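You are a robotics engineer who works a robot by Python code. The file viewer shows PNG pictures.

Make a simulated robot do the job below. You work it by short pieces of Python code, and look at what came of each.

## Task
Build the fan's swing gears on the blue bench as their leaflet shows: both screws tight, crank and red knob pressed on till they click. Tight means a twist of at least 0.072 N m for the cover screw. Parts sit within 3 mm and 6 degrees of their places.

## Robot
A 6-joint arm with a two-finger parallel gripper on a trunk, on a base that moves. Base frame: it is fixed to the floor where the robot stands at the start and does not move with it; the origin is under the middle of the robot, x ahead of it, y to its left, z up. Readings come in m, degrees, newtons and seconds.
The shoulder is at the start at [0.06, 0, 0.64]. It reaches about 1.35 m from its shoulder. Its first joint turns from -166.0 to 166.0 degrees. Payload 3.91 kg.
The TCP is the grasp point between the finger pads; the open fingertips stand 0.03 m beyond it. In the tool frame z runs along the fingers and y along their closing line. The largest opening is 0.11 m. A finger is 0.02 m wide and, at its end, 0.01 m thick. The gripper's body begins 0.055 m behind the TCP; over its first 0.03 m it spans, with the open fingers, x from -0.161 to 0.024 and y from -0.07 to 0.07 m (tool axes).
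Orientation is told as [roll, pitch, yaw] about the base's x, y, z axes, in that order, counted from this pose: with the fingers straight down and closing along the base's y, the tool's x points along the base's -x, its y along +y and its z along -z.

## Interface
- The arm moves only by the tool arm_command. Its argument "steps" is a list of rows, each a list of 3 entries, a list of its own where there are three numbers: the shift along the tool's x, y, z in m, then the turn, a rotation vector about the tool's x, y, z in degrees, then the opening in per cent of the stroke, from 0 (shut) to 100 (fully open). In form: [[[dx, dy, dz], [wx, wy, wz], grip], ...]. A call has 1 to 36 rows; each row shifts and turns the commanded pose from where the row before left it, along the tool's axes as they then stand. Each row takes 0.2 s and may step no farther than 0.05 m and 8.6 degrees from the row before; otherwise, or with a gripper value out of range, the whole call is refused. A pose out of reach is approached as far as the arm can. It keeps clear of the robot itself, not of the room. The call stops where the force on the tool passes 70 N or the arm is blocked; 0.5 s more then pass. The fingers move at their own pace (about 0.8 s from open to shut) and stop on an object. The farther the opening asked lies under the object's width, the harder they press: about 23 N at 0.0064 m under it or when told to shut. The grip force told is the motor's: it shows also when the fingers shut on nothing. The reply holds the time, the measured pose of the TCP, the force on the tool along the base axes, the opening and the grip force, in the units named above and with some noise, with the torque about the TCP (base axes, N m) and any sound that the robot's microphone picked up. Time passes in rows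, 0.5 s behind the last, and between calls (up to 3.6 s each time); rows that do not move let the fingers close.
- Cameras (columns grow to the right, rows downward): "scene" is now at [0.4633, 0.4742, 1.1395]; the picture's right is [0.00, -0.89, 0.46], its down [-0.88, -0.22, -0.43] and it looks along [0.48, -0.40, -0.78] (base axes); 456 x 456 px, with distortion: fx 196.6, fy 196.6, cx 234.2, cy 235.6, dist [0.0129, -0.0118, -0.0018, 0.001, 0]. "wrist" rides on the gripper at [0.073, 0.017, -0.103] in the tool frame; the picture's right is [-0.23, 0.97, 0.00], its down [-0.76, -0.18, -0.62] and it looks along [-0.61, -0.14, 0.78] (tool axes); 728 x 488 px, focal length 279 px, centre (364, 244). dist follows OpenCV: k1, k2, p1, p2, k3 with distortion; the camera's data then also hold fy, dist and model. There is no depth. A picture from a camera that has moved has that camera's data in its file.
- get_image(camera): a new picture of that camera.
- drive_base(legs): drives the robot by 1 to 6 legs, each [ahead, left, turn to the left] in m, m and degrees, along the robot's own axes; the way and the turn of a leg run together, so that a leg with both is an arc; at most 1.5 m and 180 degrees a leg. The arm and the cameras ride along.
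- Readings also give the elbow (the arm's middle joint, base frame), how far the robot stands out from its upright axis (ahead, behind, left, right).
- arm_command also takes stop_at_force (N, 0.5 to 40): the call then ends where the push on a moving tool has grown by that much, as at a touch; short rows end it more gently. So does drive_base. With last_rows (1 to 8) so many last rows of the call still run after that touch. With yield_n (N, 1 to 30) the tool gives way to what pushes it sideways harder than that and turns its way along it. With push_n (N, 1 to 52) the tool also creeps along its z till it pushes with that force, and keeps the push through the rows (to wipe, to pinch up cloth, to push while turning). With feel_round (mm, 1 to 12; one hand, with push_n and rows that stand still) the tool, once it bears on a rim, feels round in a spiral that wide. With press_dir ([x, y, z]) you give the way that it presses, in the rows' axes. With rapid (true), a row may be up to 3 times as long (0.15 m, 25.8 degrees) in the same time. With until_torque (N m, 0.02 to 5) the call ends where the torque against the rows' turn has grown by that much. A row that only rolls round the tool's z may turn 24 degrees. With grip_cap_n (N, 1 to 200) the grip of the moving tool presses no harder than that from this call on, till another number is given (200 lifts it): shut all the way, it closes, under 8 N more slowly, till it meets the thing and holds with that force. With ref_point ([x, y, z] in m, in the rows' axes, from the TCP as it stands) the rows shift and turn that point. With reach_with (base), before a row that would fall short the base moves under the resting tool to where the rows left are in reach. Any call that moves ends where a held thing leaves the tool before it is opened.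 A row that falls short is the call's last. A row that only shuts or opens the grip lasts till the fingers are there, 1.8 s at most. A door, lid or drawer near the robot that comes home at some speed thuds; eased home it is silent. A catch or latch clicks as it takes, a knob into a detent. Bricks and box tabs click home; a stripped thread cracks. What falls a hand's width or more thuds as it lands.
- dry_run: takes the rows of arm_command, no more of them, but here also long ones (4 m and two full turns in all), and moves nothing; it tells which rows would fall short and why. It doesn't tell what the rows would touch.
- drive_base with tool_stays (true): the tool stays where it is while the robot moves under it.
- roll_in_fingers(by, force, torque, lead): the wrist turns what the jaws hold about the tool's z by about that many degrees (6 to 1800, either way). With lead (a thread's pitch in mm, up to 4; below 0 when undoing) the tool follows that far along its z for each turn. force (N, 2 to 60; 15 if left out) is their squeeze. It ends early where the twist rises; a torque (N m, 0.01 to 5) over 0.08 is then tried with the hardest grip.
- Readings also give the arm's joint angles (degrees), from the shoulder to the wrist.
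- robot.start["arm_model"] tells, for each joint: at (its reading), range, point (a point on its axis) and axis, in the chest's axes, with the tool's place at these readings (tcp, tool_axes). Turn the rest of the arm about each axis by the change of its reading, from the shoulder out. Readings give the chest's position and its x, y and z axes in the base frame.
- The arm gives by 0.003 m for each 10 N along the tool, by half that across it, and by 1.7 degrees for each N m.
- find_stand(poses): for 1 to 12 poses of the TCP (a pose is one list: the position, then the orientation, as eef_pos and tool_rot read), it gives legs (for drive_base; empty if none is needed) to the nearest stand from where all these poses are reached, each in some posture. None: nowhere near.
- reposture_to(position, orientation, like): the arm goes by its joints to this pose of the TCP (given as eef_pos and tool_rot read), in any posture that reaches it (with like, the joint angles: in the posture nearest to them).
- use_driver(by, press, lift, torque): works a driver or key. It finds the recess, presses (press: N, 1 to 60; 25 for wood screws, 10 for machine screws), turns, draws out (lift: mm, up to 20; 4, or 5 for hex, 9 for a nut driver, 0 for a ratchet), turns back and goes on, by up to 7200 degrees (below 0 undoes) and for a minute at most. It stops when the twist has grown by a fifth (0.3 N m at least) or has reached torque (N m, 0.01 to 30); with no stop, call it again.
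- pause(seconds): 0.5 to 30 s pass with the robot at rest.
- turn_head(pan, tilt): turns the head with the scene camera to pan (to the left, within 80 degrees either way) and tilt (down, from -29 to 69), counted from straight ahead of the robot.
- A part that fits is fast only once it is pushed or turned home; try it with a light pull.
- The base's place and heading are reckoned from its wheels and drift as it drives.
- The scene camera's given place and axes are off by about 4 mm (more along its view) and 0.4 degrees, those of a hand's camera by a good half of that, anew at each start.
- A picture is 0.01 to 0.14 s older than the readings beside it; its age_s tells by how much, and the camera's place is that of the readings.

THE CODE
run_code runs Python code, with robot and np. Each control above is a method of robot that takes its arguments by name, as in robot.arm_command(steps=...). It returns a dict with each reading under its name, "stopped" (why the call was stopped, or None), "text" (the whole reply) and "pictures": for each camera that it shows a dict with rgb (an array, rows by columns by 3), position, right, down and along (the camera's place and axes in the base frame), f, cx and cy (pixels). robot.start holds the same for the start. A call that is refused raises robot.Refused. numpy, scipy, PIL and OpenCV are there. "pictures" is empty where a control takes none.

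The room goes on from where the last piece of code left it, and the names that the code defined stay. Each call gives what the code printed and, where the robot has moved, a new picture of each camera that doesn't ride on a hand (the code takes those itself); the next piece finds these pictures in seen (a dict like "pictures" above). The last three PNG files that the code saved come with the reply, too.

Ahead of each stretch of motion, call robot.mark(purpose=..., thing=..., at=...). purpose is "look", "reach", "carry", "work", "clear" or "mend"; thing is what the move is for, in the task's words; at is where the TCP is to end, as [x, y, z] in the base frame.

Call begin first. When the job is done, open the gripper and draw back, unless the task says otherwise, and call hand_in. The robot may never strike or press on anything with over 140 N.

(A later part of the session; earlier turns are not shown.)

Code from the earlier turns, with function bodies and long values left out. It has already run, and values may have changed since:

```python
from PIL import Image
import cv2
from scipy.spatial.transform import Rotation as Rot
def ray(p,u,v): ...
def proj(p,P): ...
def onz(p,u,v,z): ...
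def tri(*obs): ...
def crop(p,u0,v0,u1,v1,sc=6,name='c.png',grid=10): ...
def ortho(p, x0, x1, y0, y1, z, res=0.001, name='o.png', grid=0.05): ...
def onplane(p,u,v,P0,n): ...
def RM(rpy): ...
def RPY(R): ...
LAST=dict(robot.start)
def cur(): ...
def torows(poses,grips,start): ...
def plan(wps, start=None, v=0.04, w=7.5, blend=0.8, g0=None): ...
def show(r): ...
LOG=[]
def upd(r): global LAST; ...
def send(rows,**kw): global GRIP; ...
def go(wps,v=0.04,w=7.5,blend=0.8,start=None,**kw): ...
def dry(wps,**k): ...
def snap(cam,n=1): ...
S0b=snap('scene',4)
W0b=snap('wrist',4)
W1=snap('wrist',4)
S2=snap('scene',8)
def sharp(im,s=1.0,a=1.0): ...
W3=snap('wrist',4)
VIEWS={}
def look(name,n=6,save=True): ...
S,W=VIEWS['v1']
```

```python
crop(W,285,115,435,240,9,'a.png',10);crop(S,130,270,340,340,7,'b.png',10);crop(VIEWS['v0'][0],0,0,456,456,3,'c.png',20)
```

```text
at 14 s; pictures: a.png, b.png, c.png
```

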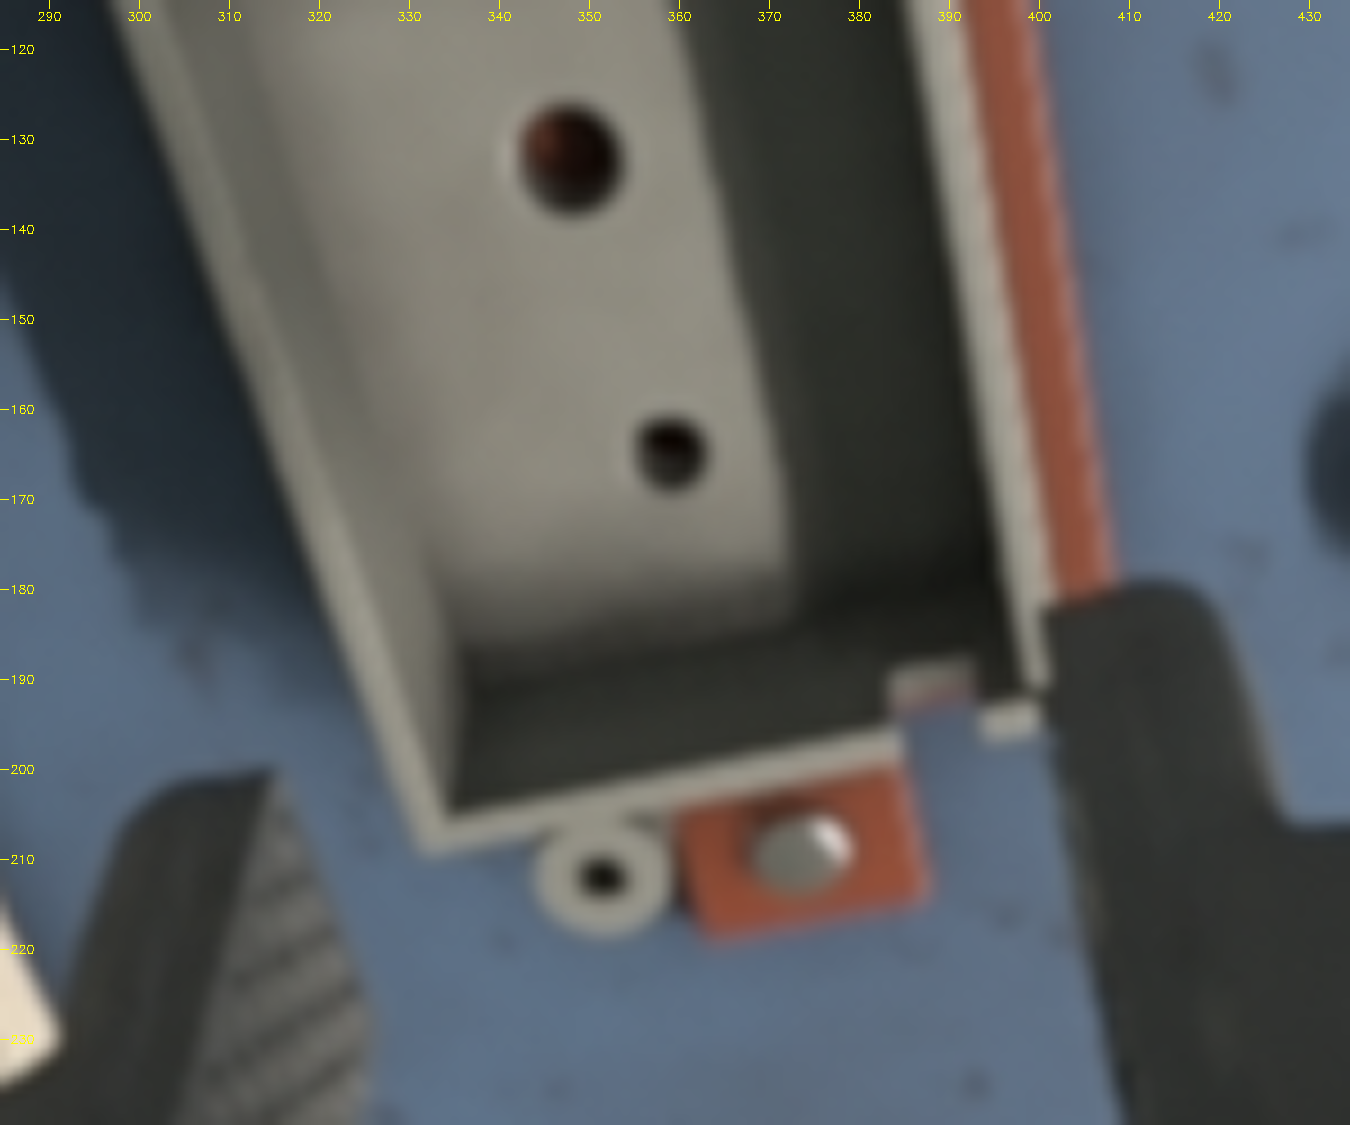

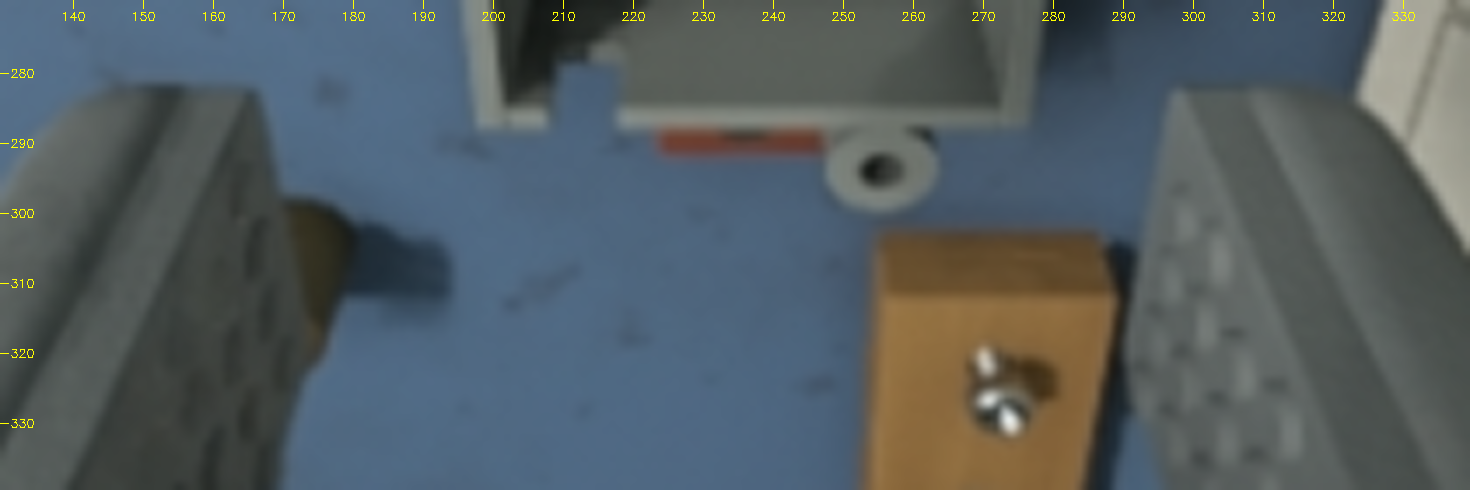

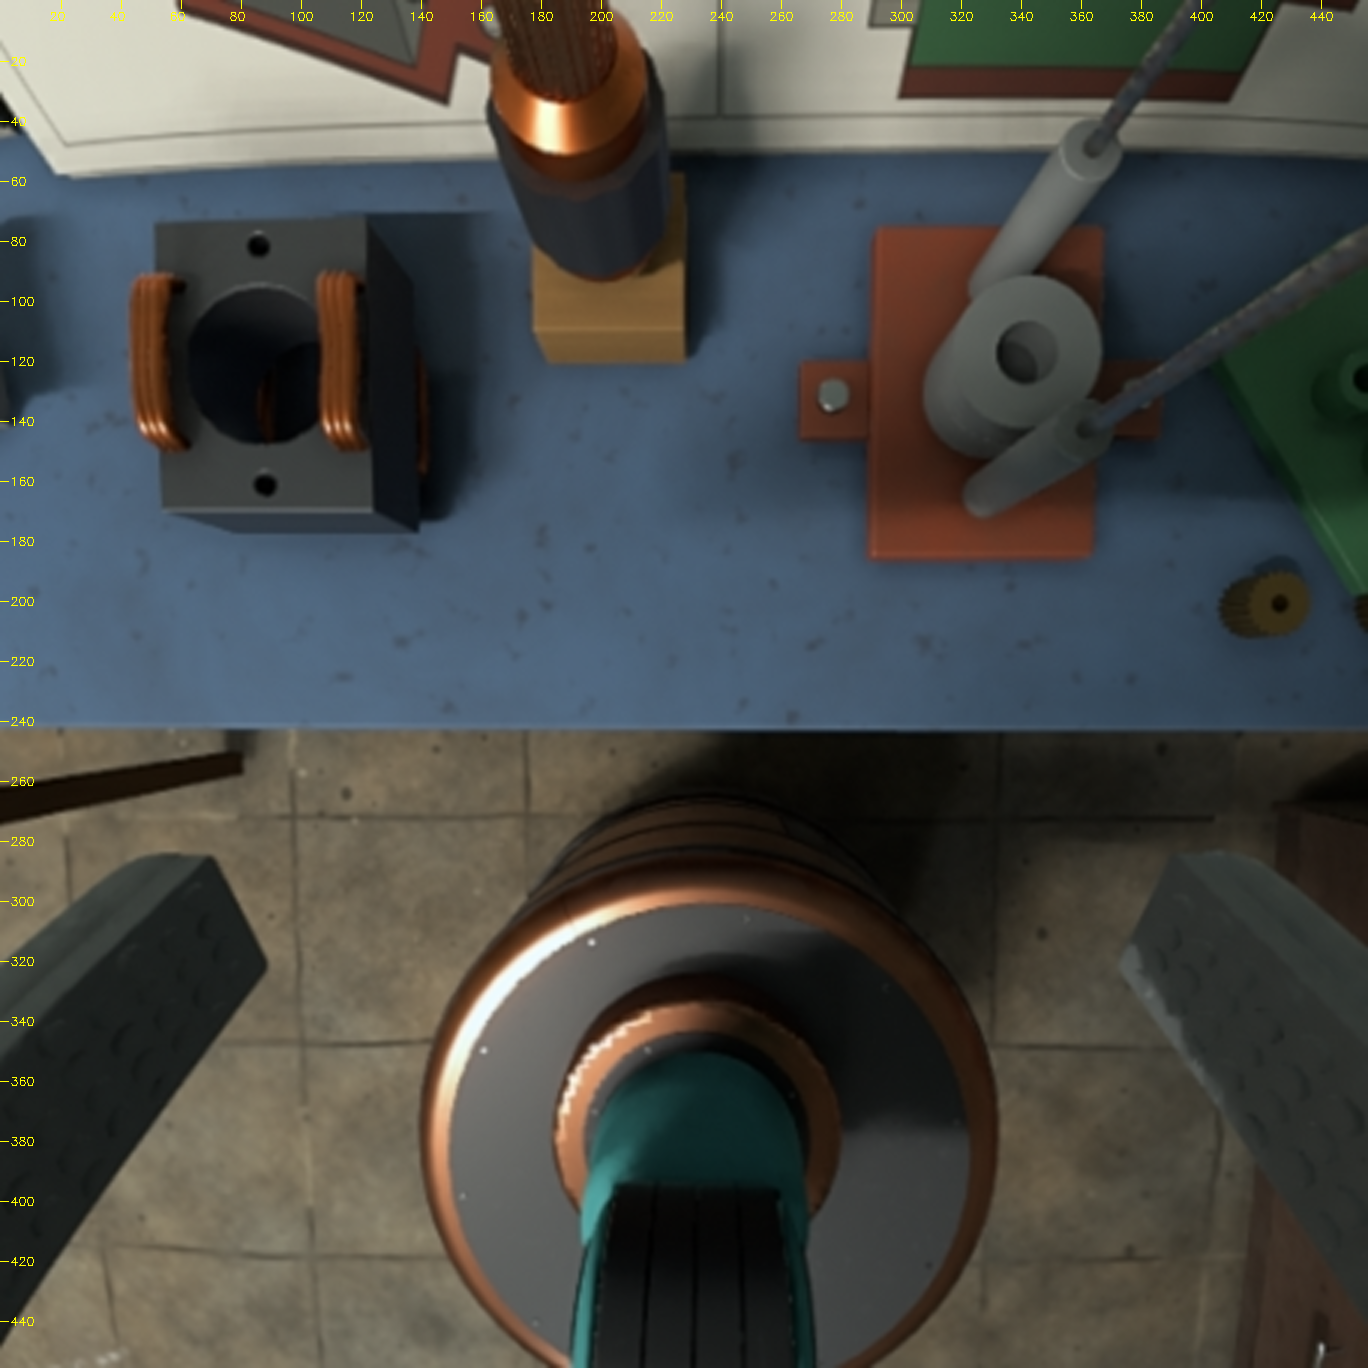

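```python
def tiles(items,name='a.png',h=14,sc=12,cols=4,gain=True):
    # items: (pic,u,v,label): zoomed tile centred on (u,v), with a cross hair there
    T=[]
    for p,u,v,lab in items:
        n=2*h*sc+1
        M=np.array([[1/sc,0,u-h],[0,1/sc,v-h]])
        t=cv2.warpAffine(p['rgb'],M,(n,n),flags=cv2.INTER_CUBIC|cv2.WARP_INVERSE_MAP)
        if gain:
            lo,hi=np.percentile(t,0.5),np.percentile(t,99.5);t=np.clip((t.astype('f4')-lo)*235/(hi-lo+1)+10,0,255).astype('u1')
        c=h*sc
        for k in range(-h,h+1):
            if k and k%2==0:
                cv2.circle(t,(c+k*sc,c),1,(255,255,0),-1);cv2.circle(t,(c,c+k*sc),1,(255,255,0),-1)
        cv2.drawMarker(t,(c,c),(255,0,0),cv2.MARKER_CROSS,10,1)
        cv2.putText(t,'%s %.1f,%.1f'%(lab,u,v),(4,14),0,0.45,(0,255,0),1);T.append(t)
    while len(T)%cols: T.append(np.zeros_like(T[0]))
    Image.fromarray(np.vstack([np.hstack(T[i:i+cols]) for i in range(0,len(T),cols)])).save(name)
Sa,Wa=VIEWS['v0'];Sb,Wb=VIEWS['v1']
FT=[(Sa,70.5,284.7,'S+y-x'),(Sa,89,321.5,'S+y+x'),(Sa,390.5,284,'S-y-x'),(Sa,373,321.5,'S-y+x'),
(Sb,166.3,282.2,'S+y-x'),(Sb,173,321.5,'S+y+x'),(Sb,297,282.2,'S-y-x'),(Sb,290,321.5,'S-y+x'),
(Wa,259.5,211,'W-y+x'),(Wa,273,238.5,'W-y-x'),(Wa,466,168,'W+y+x'),(Wa,466,199,'W+y-x'),
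(Wb,315,200.2,'W-y+x'),(Wb,326.5,228.5,'W-y-x'),(Wb,400,182,'W+y+x'),(W0b,466,168,'W+y+x')]
tiles(FT,'a.png')
tiles([(Sa,85.7,81,'h1'),(Sa,87.8,161,'h2'),(Wa,498.5,147,'h2'),(Sa,277.3,131,'bolt'),(Wa,337.5,183.5,'bolt'),(Sa,426.3,200.7,'nut'),(Wa,185,176,'nut'),(Sa,53.5,169.3,'c1'),(Wa,534.5,132,'c1'),(Sa,124,170.3,'c2'),(Wa,465.5,150,'c2'),(Sa,228.3,120.5,'w1'),(Wa,379.5,181,'w1'),(Sa,182,120.5,'w2'),(Wa,417.5,171.5,'w2'),(Wb,461.5,166,'pin')],'b.png')
```

```text
at 14 s; pictures: a.png, b.png
```

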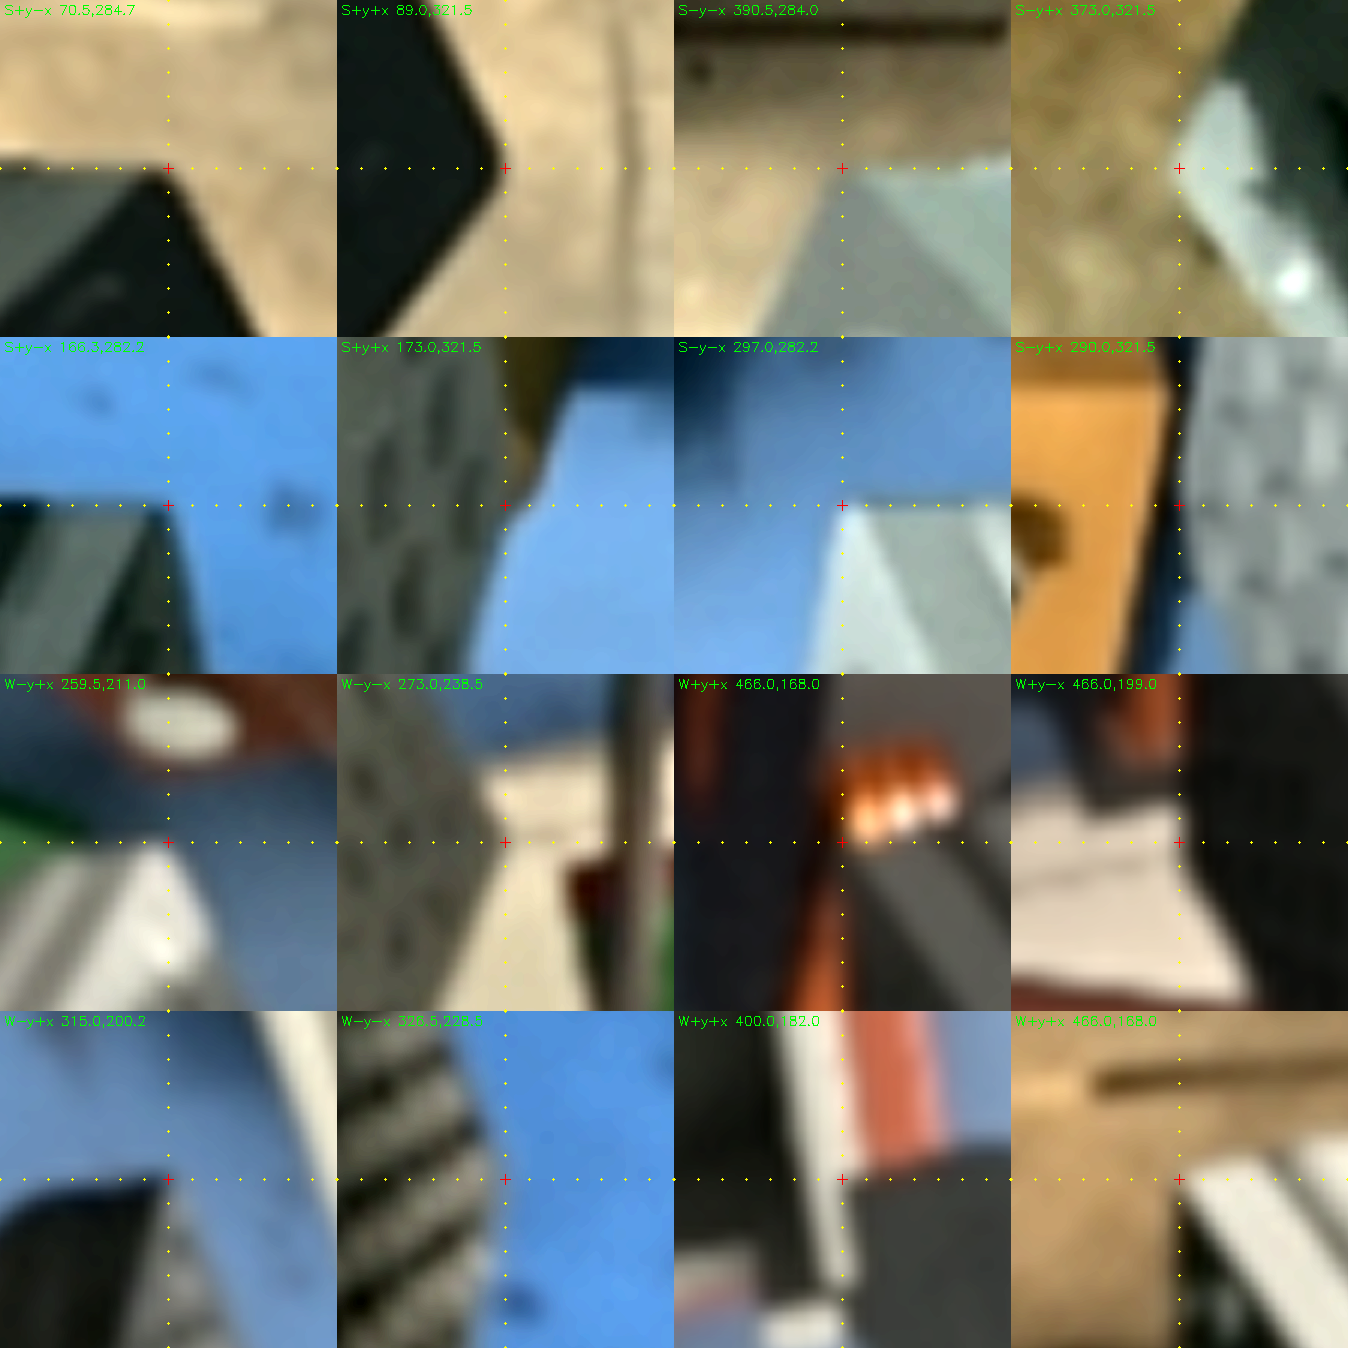

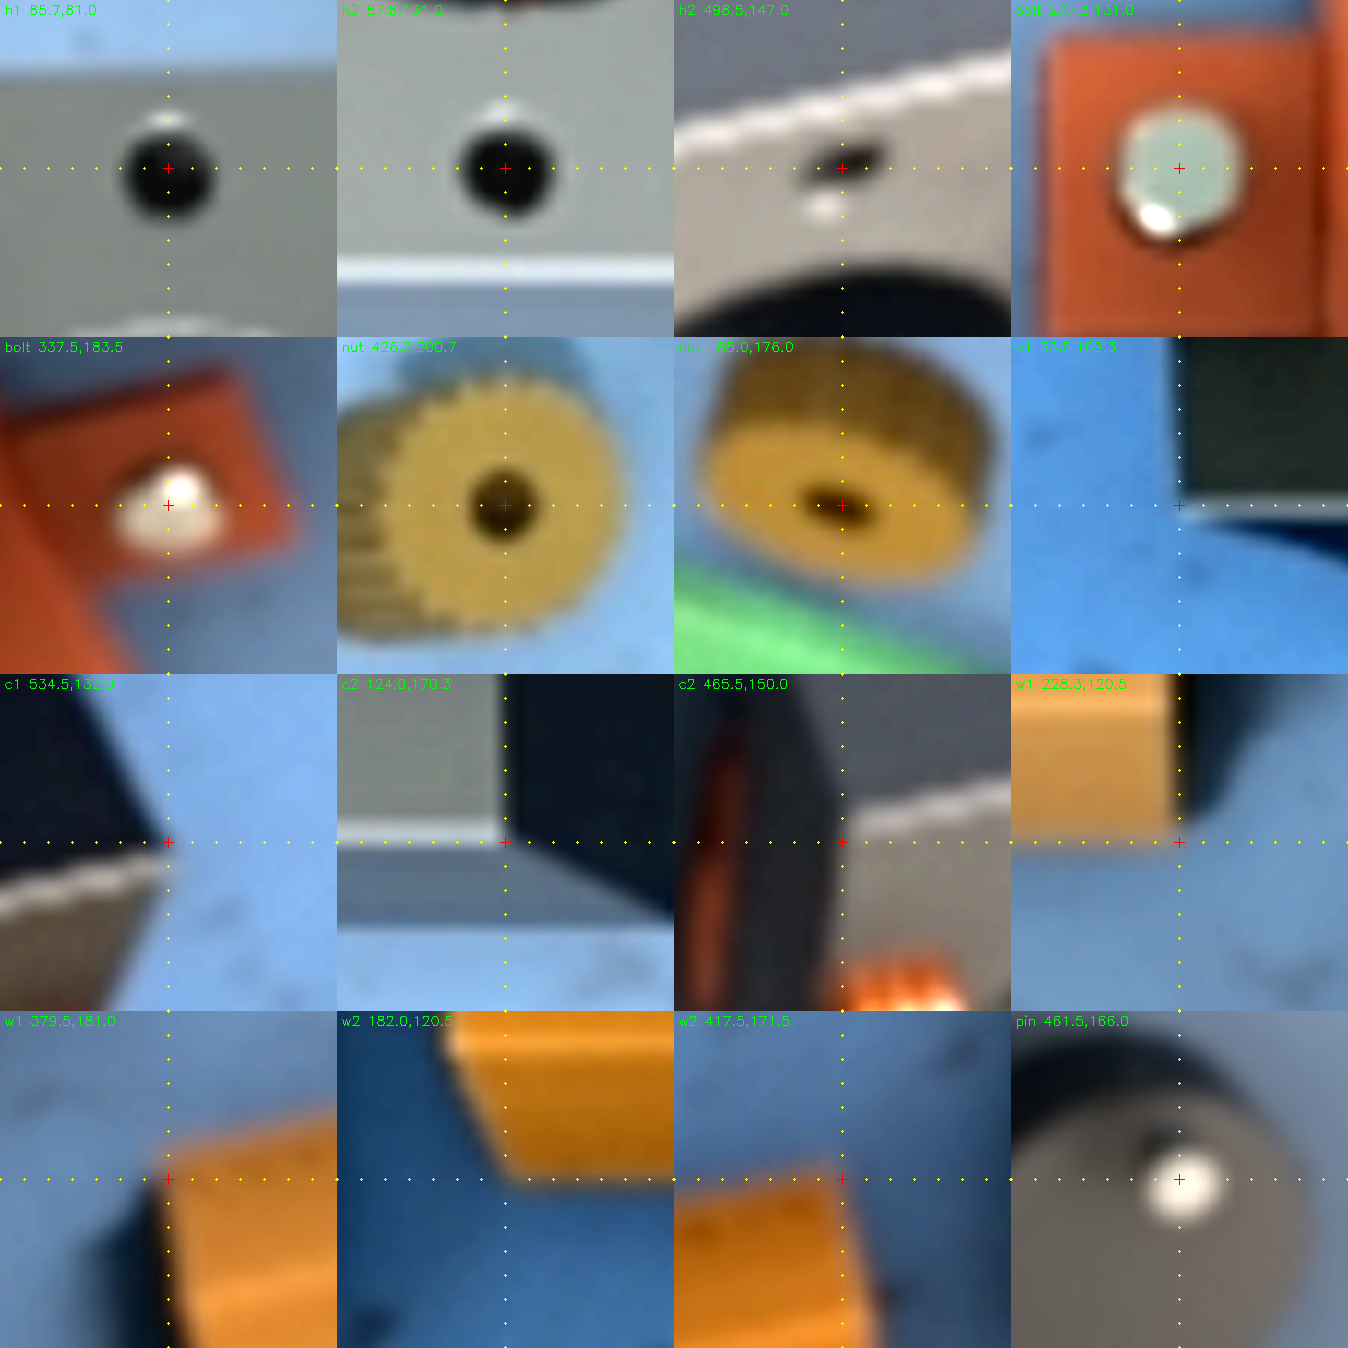

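```python
from scipy.optimize import least_squares
def orth(M):
    u,_,vt=np.linalg.svd(M);return u@vt
NOM={'scene':(np.array([-0.0636,-0.0004,-0.0379]),orth(np.array([[0.0005,-1,0.0006],[0.8829,0.0002,-0.4696],[0.4696,0.0007,0.8829]]).T)),
     'wrist':(np.array([0.074,0.0168,-0.1027]),orth(np.array([[-0.2285,0.9736,0],[-0.7613,-0.1785,-0.6233],[-0.6068,-0.1427,0.782]]).T))}
INTR={'scene':dict(f=196.6,fy=196.6,cx=233.7,cy=235.1,dist=np.array([0.0129,-0.0118,-0.0018,0.001,0.])),'wrist':dict(f=278.8,cx=363.5,cy=243.5)}
def mkcam(cam,x,pose=None,rgb=None):
    i=0 if cam=='scene' else 6
    t=NOM[cam][0]+x[i:i+3]*1e-3;R=Rot.from_rotvec(x[i+3:i+6],degrees=True).as_matrix()@NOM[cam][1]
    if pose is not None: t=pose[0]+pose[1]@t;R=pose[1]@R
    c=dict(INTR[cam],position=t,right=R[:,0],down=R[:,1],along=R[:,2],rgb=rgb)
    k=1+x[15 if cam=='scene' else 16]*0.01;c['f']=c['f']*k;c['fy']=c['f']
    return c
FING=[('scene',.1101,1,-1,70.7,284.3,.4),('scene',.1101,1,1,89.2,321.7,.4),('scene',.1101,-1,-1,389.7,284.3,.4),('scene',.1101,-1,1,371.8,321.8,.5),
('scene',.0437,1,-1,166.3,282.1,.3),('scene',.0437,-1,-1,296.9,282.1,.3),('scene',.0437,-1,1,289.7,321,1.5),
('wrist',.1101,-1,1,259.4,210.6,.4),('wrist',.1101,-1,-1,273.3,238.3,.4),('wrist',.1101,1,1,465.9,167.2,.4),('wrist',.1101,1,-1,466.2,199.2,.6),
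('wrist',.0437,-1,1,315,199.7,.4),('wrist',.0437,-1,-1,326.4,228,1.),('wrist',.0437,1,1,400.2,182.0,.4)]
PAIRS={'v1':dict(bossL=(263.3,175.1,351.5,212.0),bossR=(255.4,293.8,315.4,93.9),holeY=(238.7,206.7,359.1,164.9),holeW=(241.4,239.0,348.1,132.1),
 LB=(290.3,185,331.3,209.9),LF=(185.6,185.7,400.7,196.3),RB=(276.5,287.7,295.2,109.7),RF=(197.6,288,386.6,86.2),tLF=(216.5,114.3,388.3,214.7),tLB=(256,113.8,363,219.3),
 tRF=(223.7,291.8,347.8,21),boltL=(236.6,132.6,373.5,209.5),pin=(117.5,185,461.8,166.6),
 slotL1=(199.3,185.7,393.4,197.3),slotL2=(212.2,185.7,385,199),slotR1=(207.8,288,373.4,89.5),slotR2=(217.6,288,363,92.2)),
 'v0':dict(h2=(87.9,161.2,498.3,147.5),bolt=(277.3,131,337.7,184.5),nut=(426.2,200.7,184.8,176.2),c1=(53.7,170.1,535.2,133),c2=(124,170.1,465.7,148),w1=(228.3,120.8,378.7,179.2),w2=(182.3,120.9,417.2,170.2))}
def res(x):
    cs,cw=mkcam('scene',x),mkcam('wrist',x);C=dict(scene=cs,wrist=cw);e=[]
    for cam,w,sy,sx,u,v,sg in FING:
        P=np.array([sx*(0.01+x[12]*1e-3),sy*(w/2+x[13]*1e-3),0.03+x[14]*1e-3]);e+=list((proj(C[cam],P)-[u,v])/sg)
    for k,d in PAIRS.items():
        X={}
        for n,(a,b,c,dd) in d.items():
            X[n]=tri((cs,a,b),(cw,c,dd))[0];e+=list((proj(cs,X[n])-[a,b])/.3)+list((proj(cw,X[n])-[c,dd])/.3)
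        if k=='v1':
            D=lambda a,b:np.linalg.norm(X[a]-X[b])*1e3
            e+=[(D('LB','LF')-D('RB','RF'))/.2,(D('LB','RB')-D('LF','RF'))/.3,(D('LB','RF')-D('LF','RB'))/.3]
    e+=list(x[:12]/np.array([4,4,4,.4,.4,.4,2.5,2.5,2.5,.25,.25,.25]))+[x[12]/1,x[13]/.5,x[14]/.5,x[15]/.3,x[16]/.3]
    return np.array(e)
f=least_squares(res,np.zeros(17));CAL=f.x;print(CAL,f.cost,len(f.fun));print(f.fun[:28].reshape(-1,2).T)
print(np.sqrt(np.diag(np.linalg.inv(f.jac.T@f.jac))))
def cams(name,world=True):
    S,W=VIEWS[name];pose=S['tcp'] if world else None
    return mkcam('scene',CAL,pose,S['rgb']),mkcam('wrist',CAL,pose,W['rgb'])
def st(name,a,b,c,d,world=True):
    cs,cw=cams(name,world);return tri((cs,a,b),(cw,c,d))
H={}
for k,d in PAIRS.items():
    for n,q in d.items():
        X,e=st(k,*q);print(k,n,X,e)
        if k=='v1':H[n]=X
```

```text
[ 6.6817 -0.2162 13.7122  0.2704 -0.5477 -0.13    2.8574  2.5674  0.6154  0.1695 -0.1092 -0.2506 -0.1901  1.1494 -0.2389  0.3851 -0.5318] 148.2099283188363 144
[[ 1.164   1.7923  2.3874  1.3294 -1.7793 -1.8657 -0.4087 -1.2552  1.0986  0.701  -0.1054  1.2979  0.2105 -0.1538]
 [-3.015  -0.8781 -3.7212 -1.6661  3.4823  3.0537  0.1158  0.0096 -1.1423  1.4339  3.5146 -1.9892 -0.1966 -1.4509]]
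[0.2755 0.1744 0.5935 0.0849 0.2318 0.0812 0.5945 0.2969 0.7439 0.0928 0.2035 0.0843 0.0755 0.1174 0.4872 0.2521 0.2864]
v1 bossL [0.6664 0.4158 0.8341] [0.07, 0.07]
v1 bossR [0.6516 0.3308 0.834 ] [0.05, 0.05]
v1 holeY [0.6496 0.3917 0.8093] [0.05, 0.05]
v1 holeW [0.6472 0.3652 0.8091] [0.25, 0.25]
v1 LB [0.6805 0.4079 0.834 ] [0.19, 0.19]
v1 LF [0.6248 0.4175 0.8354] [1.07, 1.07]
v1 RB [0.6677 0.3337 0.8337] [0.02, 0.02]
v1 RF [0.6104 0.3439 0.8339] [0.16, 0.16]
v1 tLF [0.6454 0.4501 0.8013] [0.14, 0.14]
v1 tLB [0.6695 0.4461 0.8005] [0.08, 0.08]
v1 tRF [0.6207 0.3063 0.801 ] [0.55, 0.55]
v1 boltL [0.6558 0.4381 0.8034] [0.25, 0.25]
v1 pin [0.5752 0.4219 0.8155] [0.07, 0.07]
v1 slotL1 [0.6311 0.4163 0.8343] [0.17, 0.17]
v1 slotL2 [0.6378 0.4152 0.8341] [0.14, 0.14]
v1 slotR1 [0.6181 0.3425 0.8339] [0.13, 0.13]
v1 slotR2 [0.6248 0.3413 0.8338] [0.25, 0.25]
v0 h2 [0.5376 0.0289 0.834 ] [0.05, 0.05]
v0 bolt [ 0.547 -0.134  0.806] [0.04, 0.04]
v0 nut [ 0.4584 -0.2592  0.8107] [0.03, 0.03]
v0 c1 [0.536  0.059  0.8326] [0.06, 0.06]
v0 c2 [0.5261 0.0018 0.8327] [0.24, 0.24]
v0 w1 [ 0.5667 -0.0905  0.801 ] [0.01, 0.01]
v0 w2 [ 0.5753 -0.0465  0.799 ] [0.08, 0.08]
at 14 s; pictures: none, as the robot has not moved
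```

```python
PIV=np.array([-0.0843,0,-0.130])
def headadj(c,dp,dt):
    Q=Rot.from_rotvec([dp,dt,0],degrees=True).as_matrix();c=dict(c)
    c['position']=PIV+Q@(c['position']-PIV)
    for k in('right','down','along'):c[k]=Q@c[k]
    return c
for n in('LF','tRF'): PAIRS['v1'].pop(n,None)
def res(x):
    cs,cw=mkcam('scene',x),mkcam('wrist',x);cs0=headadj(cs,x[17],x[18]);e=[]
    for cam,w,sy,sx,u,v,sg in FING:
        c=cw if cam=='wrist' else (cs0 if w>.1 else cs)
        P=np.array([sx*(0.01+x[12]*1e-3),sy*(w/2+x[13]*1e-3),0.03+x[14]*1e-3]);e+=list((proj(c,P)-[u,v])/sg)
    for k,d in PAIRS.items():
        X={};c1=cs0 if k=='v0' else cs
        for n,(a,b,c,dd) in d.items():
            X[n]=tri((c1,a,b),(cw,c,dd))[0];e+=list((proj(c1,X[n])-[a,b])/.3)+list((proj(cw,X[n])-[c,dd])/.3)
    e+=list(x[:12]/np.array([6,4,8,.4,.4,.4,3,2.5,4,.25,.25,.25]))+[x[12]/1,x[13]/.5,x[14]/.5,x[15]/.5,x[16]/.5,x[17]/.5,x[18]/.5]
    return np.array(e)
f=least_squares(res,np.zeros(19));CAL=f.x;print(CAL,f.cost,len(f.fun));print(f.fun[:28].reshape(-1,2).T)
print(np.sqrt(np.diag(np.linalg.inv(f.jac.T@f.jac))))
for n,q in PAIRS['v1'].items():
    X,e=st('v1',*q);print(n,X,e);H[n]=X
cs,cw=cams('v1')
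a=ortho(cs,0.53,0.74,0.27,0.53,0.80,0.0004,None,0.05);b=ortho(cw,0.53,0.74,0.27,0.53,0.80,0.0004,None,0.05)
Image.fromarray(np.hstack([a,b])).save('a.png')
# wrist camera steadiness on its mount
g=lambda p:cv2.cvtColor(p['rgb'][290:340,420:570],cv2.COLOR_RGB2GRAY).astype('f4')
hp=lambda a:a-cv2.GaussianBlur(a,(0,0),4)
print(cv2.phaseCorrelate(hp(g(W0b)),hp(g(Wa))),cv2.phaseCorrelate(hp(g(W0b)),hp(g(Wb))))
```

```text
[ 6.7608 -0.6937 14.176  -0.1444 -0.0755  0.0486  2.7537  2.7124  0.2312  0.0405 -0.0162 -0.0344 -0.386   1.1647 -0.0543  0.2688 -0.2293  0.1823
 -0.2868] 22.69102502499898 135
[[ 0.001   0.3866  0.456   0.579  -0.6767 -0.7153 -0.1004 -1.3008  0.5354 -0.1914 -0.3558  0.9807 -0.017  -0.7338]
 [ 0.5296 -0.2204  0.1445 -0.3728 -0.3573  0.3047 -1.0069  1.4576 -1.0961  0.7072  1.9791 -1.1267 -0.4319 -1.4937]]
[0.2831 0.2161 0.6447 0.1205 0.2489 0.0969 0.7187 0.3087 0.8748 0.0974 0.213  0.089  0.0793 0.1187 0.4953 0.352  0.4697 0.0333 0.0375]
bossL [0.6658 0.4152 0.835 ] [0.05, 0.05]
bossR [0.6509 0.3307 0.8352] [0.0, 0.0]
holeY [0.649  0.3912 0.8108] [0.09, 0.09]
holeW [0.6465 0.3649 0.8106] [0.13, 0.13]
LB [0.6798 0.4073 0.8348] [0.03, 0.03]
RB [0.6668 0.3336 0.8348] [0.09, 0.09]
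RF [0.61   0.3438 0.8353] [0.1, 0.1]
tLF [0.645  0.4488 0.8032] [0.0, 0.0]
tLB [0.6688 0.4448 0.8023] [0.12, 0.12]
boltL [0.6552 0.4371 0.8051] [0.09, 0.09]
pin [0.5754 0.4214 0.8173] [0.16, 0.16]
slotL1 [0.6308 0.4158 0.8354] [0.23, 0.23]
slotL2 [0.6375 0.4146 0.8352] [0.06, 0.06]
slotR1 [0.6176 0.3424 0.8353] [0.18, 0.18]
slotR2 [0.6243 0.3412 0.8352] [0.19, 0.19]
((0.19511917655400168, 0.7130598638392769), 0.6969568069458008) ((1.2946665047860932, -2.1423699714571534), -0.11076019986470541)
at 14 s; pictures: a.png
```

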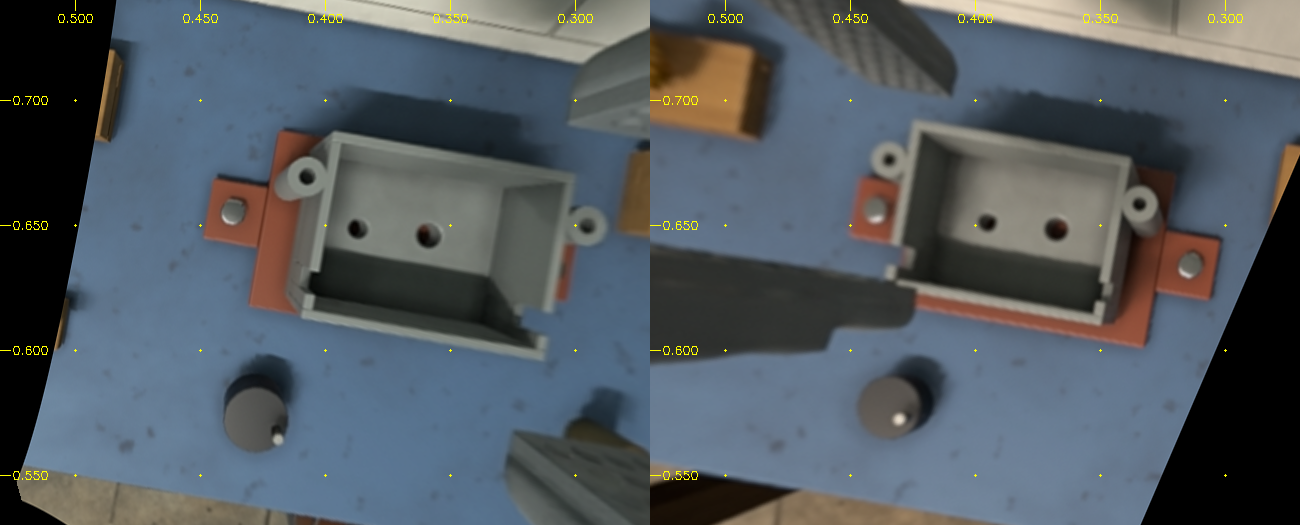

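```python
def fixS(p):
    q=dict(p);q['position']=p['position']+0.0157*np.array(p['along']);q['cx']=233.7;q['cy']=235.1;return q
S0c=fixS(S0b)
for n in('bossL','bossR','holeY','holeW','pin'):print(n,proj(S0c,H[n]))
print('seen',(183.8,214.5),(227.3,233),(192,232.2),(205.3,236.5),(170.3,266.5))
EL=np.array([np.cos(np.radians(80)),np.sin(np.radians(80)),0]);EB=np.array([EL[1],-EL[0],0]);EZ=np.array([0,0,1.])
print(np.degrees(np.arctan2(*(H['bossL']-H['bossR'])[[1,0]])))
for n,(u,v) in dict(blockRF=(141,206),blockLF=(73.5,179.5),knobbase=(50,174.5),wormRF=(115,245),wormLF=(34.5,218)).items():print(n,onz(S0c,u,v,0.8))
P0=np.array([0.703,0.485,0.8])
for n,(u,v) in dict(wtop=(93.3,155.8),wgear=(95,171),ytop=(126.3,166),ygear=(125.7,180)).items():print(n,onplane(S0c,u,v,P0,EB))
print(onplane(cw,357,293,P0,EB),onz(cw,357,293,0.825))
```

```text
bossL [183.9221 214.7867]
bossR [227.5589 233.088 ]
holeY [192.328  232.3936]
holeW [205.6797 236.7028]
pin [170.2253 266.8556]
seen (183.8, 214.5) (227.3, 233) (192, 232.2) (205.3, 236.5) (170.3, 266.5)
79.94402655785082
blockRF [0.6839 0.4853 0.8   ]
blockLF [0.7004 0.5894 0.8   ]
knobbase [0.6977 0.6187 0.8   ]
wormRF [0.6025 0.5055 0.8   ]
wormLF [0.6205 0.6087 0.8   ]
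wtop [0.7167 0.5626 0.85  ]
wgear [0.7168 0.5632 0.8161]
ytop [0.7085 0.5162 0.8605]
ygear [0.7085 0.5162 0.8272]
[0.7096 0.5227 0.8162] [0.7054 0.5137 0.825 ]
at 14 s; pictures: none, as the robot has not moved
```

```python
Y80=[0,0,80]
robot.mark(purpose='reach',thing='white gear',at=[0.7167,0.563,0.865])
go([([0.71,0.545,0.915],Y80,28),([0.7167,0.563,0.90],Y80,28)],v=0.035)
S,W=look('g1')
```

```text
t 15.5 pos [0.7197, 0.5613, 0.8994] rot [0.1, 0.0, 79.8] F [0.5, 0.2, 0.1] M [-0.01, 0.01, -0.01] w 0.0309 ff 0.1 J [-40.5, 27.3, 0.0, 71.3, 0.0, 81.2, -39.4] STOP None
   > joints allow a turn about the tool's z of: [210.0, -130.0]
at 15 s; pictures: scene, a.png, b.png
```

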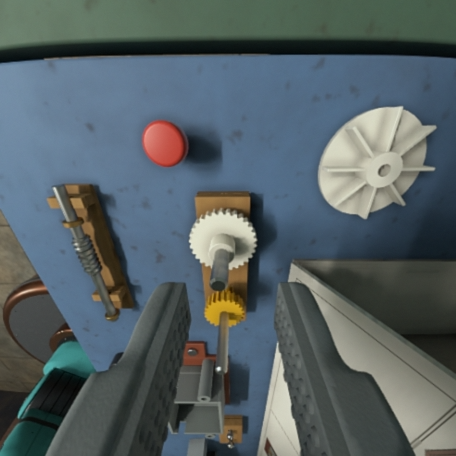

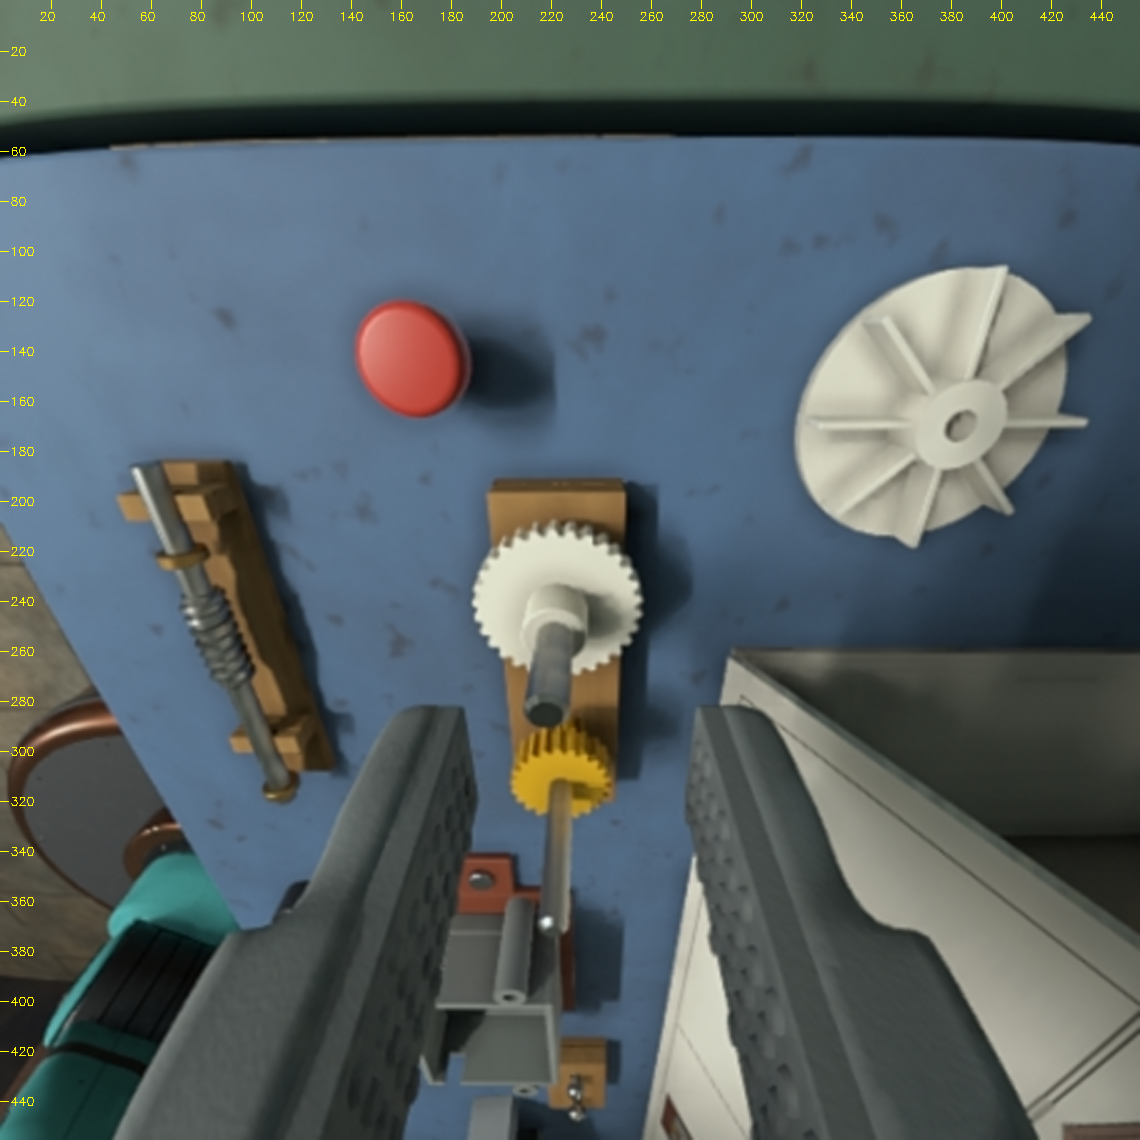

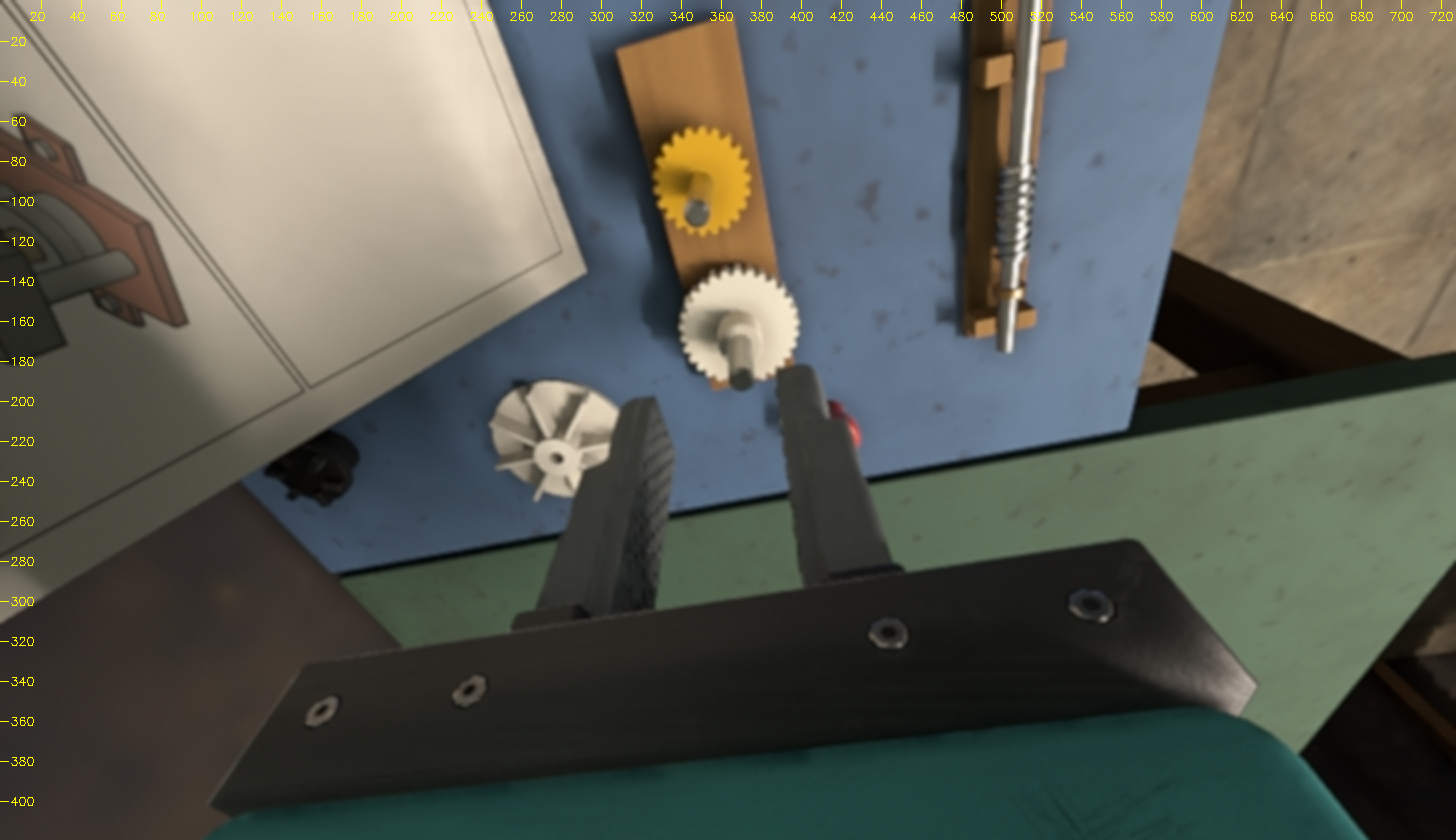

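```python
def poseFromScene(p):
    Rc=orth(np.array([p['right'],p['down'],p['along']]).T);R=Rc@NOM['scene'][1].T
    return p['position']-R@NOM['scene'][0],R
for k in('v1','g1'):
    q=poseFromScene(VIEWS[k][0]);print(k,q[0],RPY(q[1]),VIEWS[k][0]['sd'])
q=poseFromScene(seen['scene']);print(q[0],RPY(q[1]))
upd(robot.pause(seconds=0.5))
S,W=look('g1b',save=False)
q=poseFromScene(S);print(q[0],RPY(q[1]))
crop(S,175,195,275,385,7,'a.png');crop(W,315,55,415,205,9,'b.png')
```

```text
v1 [0.6432 0.3836 0.9201] [-0.0032  0.2619 79.9162] [0. 0. 0.]
g1 [0.7192 0.5625 0.8991] [ 0.0874  0.0606 79.8935] [0. 0. 0.]
[0.7192 0.5625 0.8991] [ 0.0874  0.0606 79.8935]
t 16.0 pos [0.7198, 0.5613, 0.8991] rot [0.1, 0.0, 79.8] F [0.8, 0.0, -0.2] M [0.04, 0.0, 0.03] w 0.0309 ff 0.1 J [-40.5, 27.3, 0.0, 71.3, 0.0, 81.1, -39.4] STOP None
   > mean force: [0.13, 0.32, -0.24]
[0.7193 0.5625 0.8988] [ 0.0856  0.0246 79.9094]
at 16 s; pictures: scene, a.png, b.png
```

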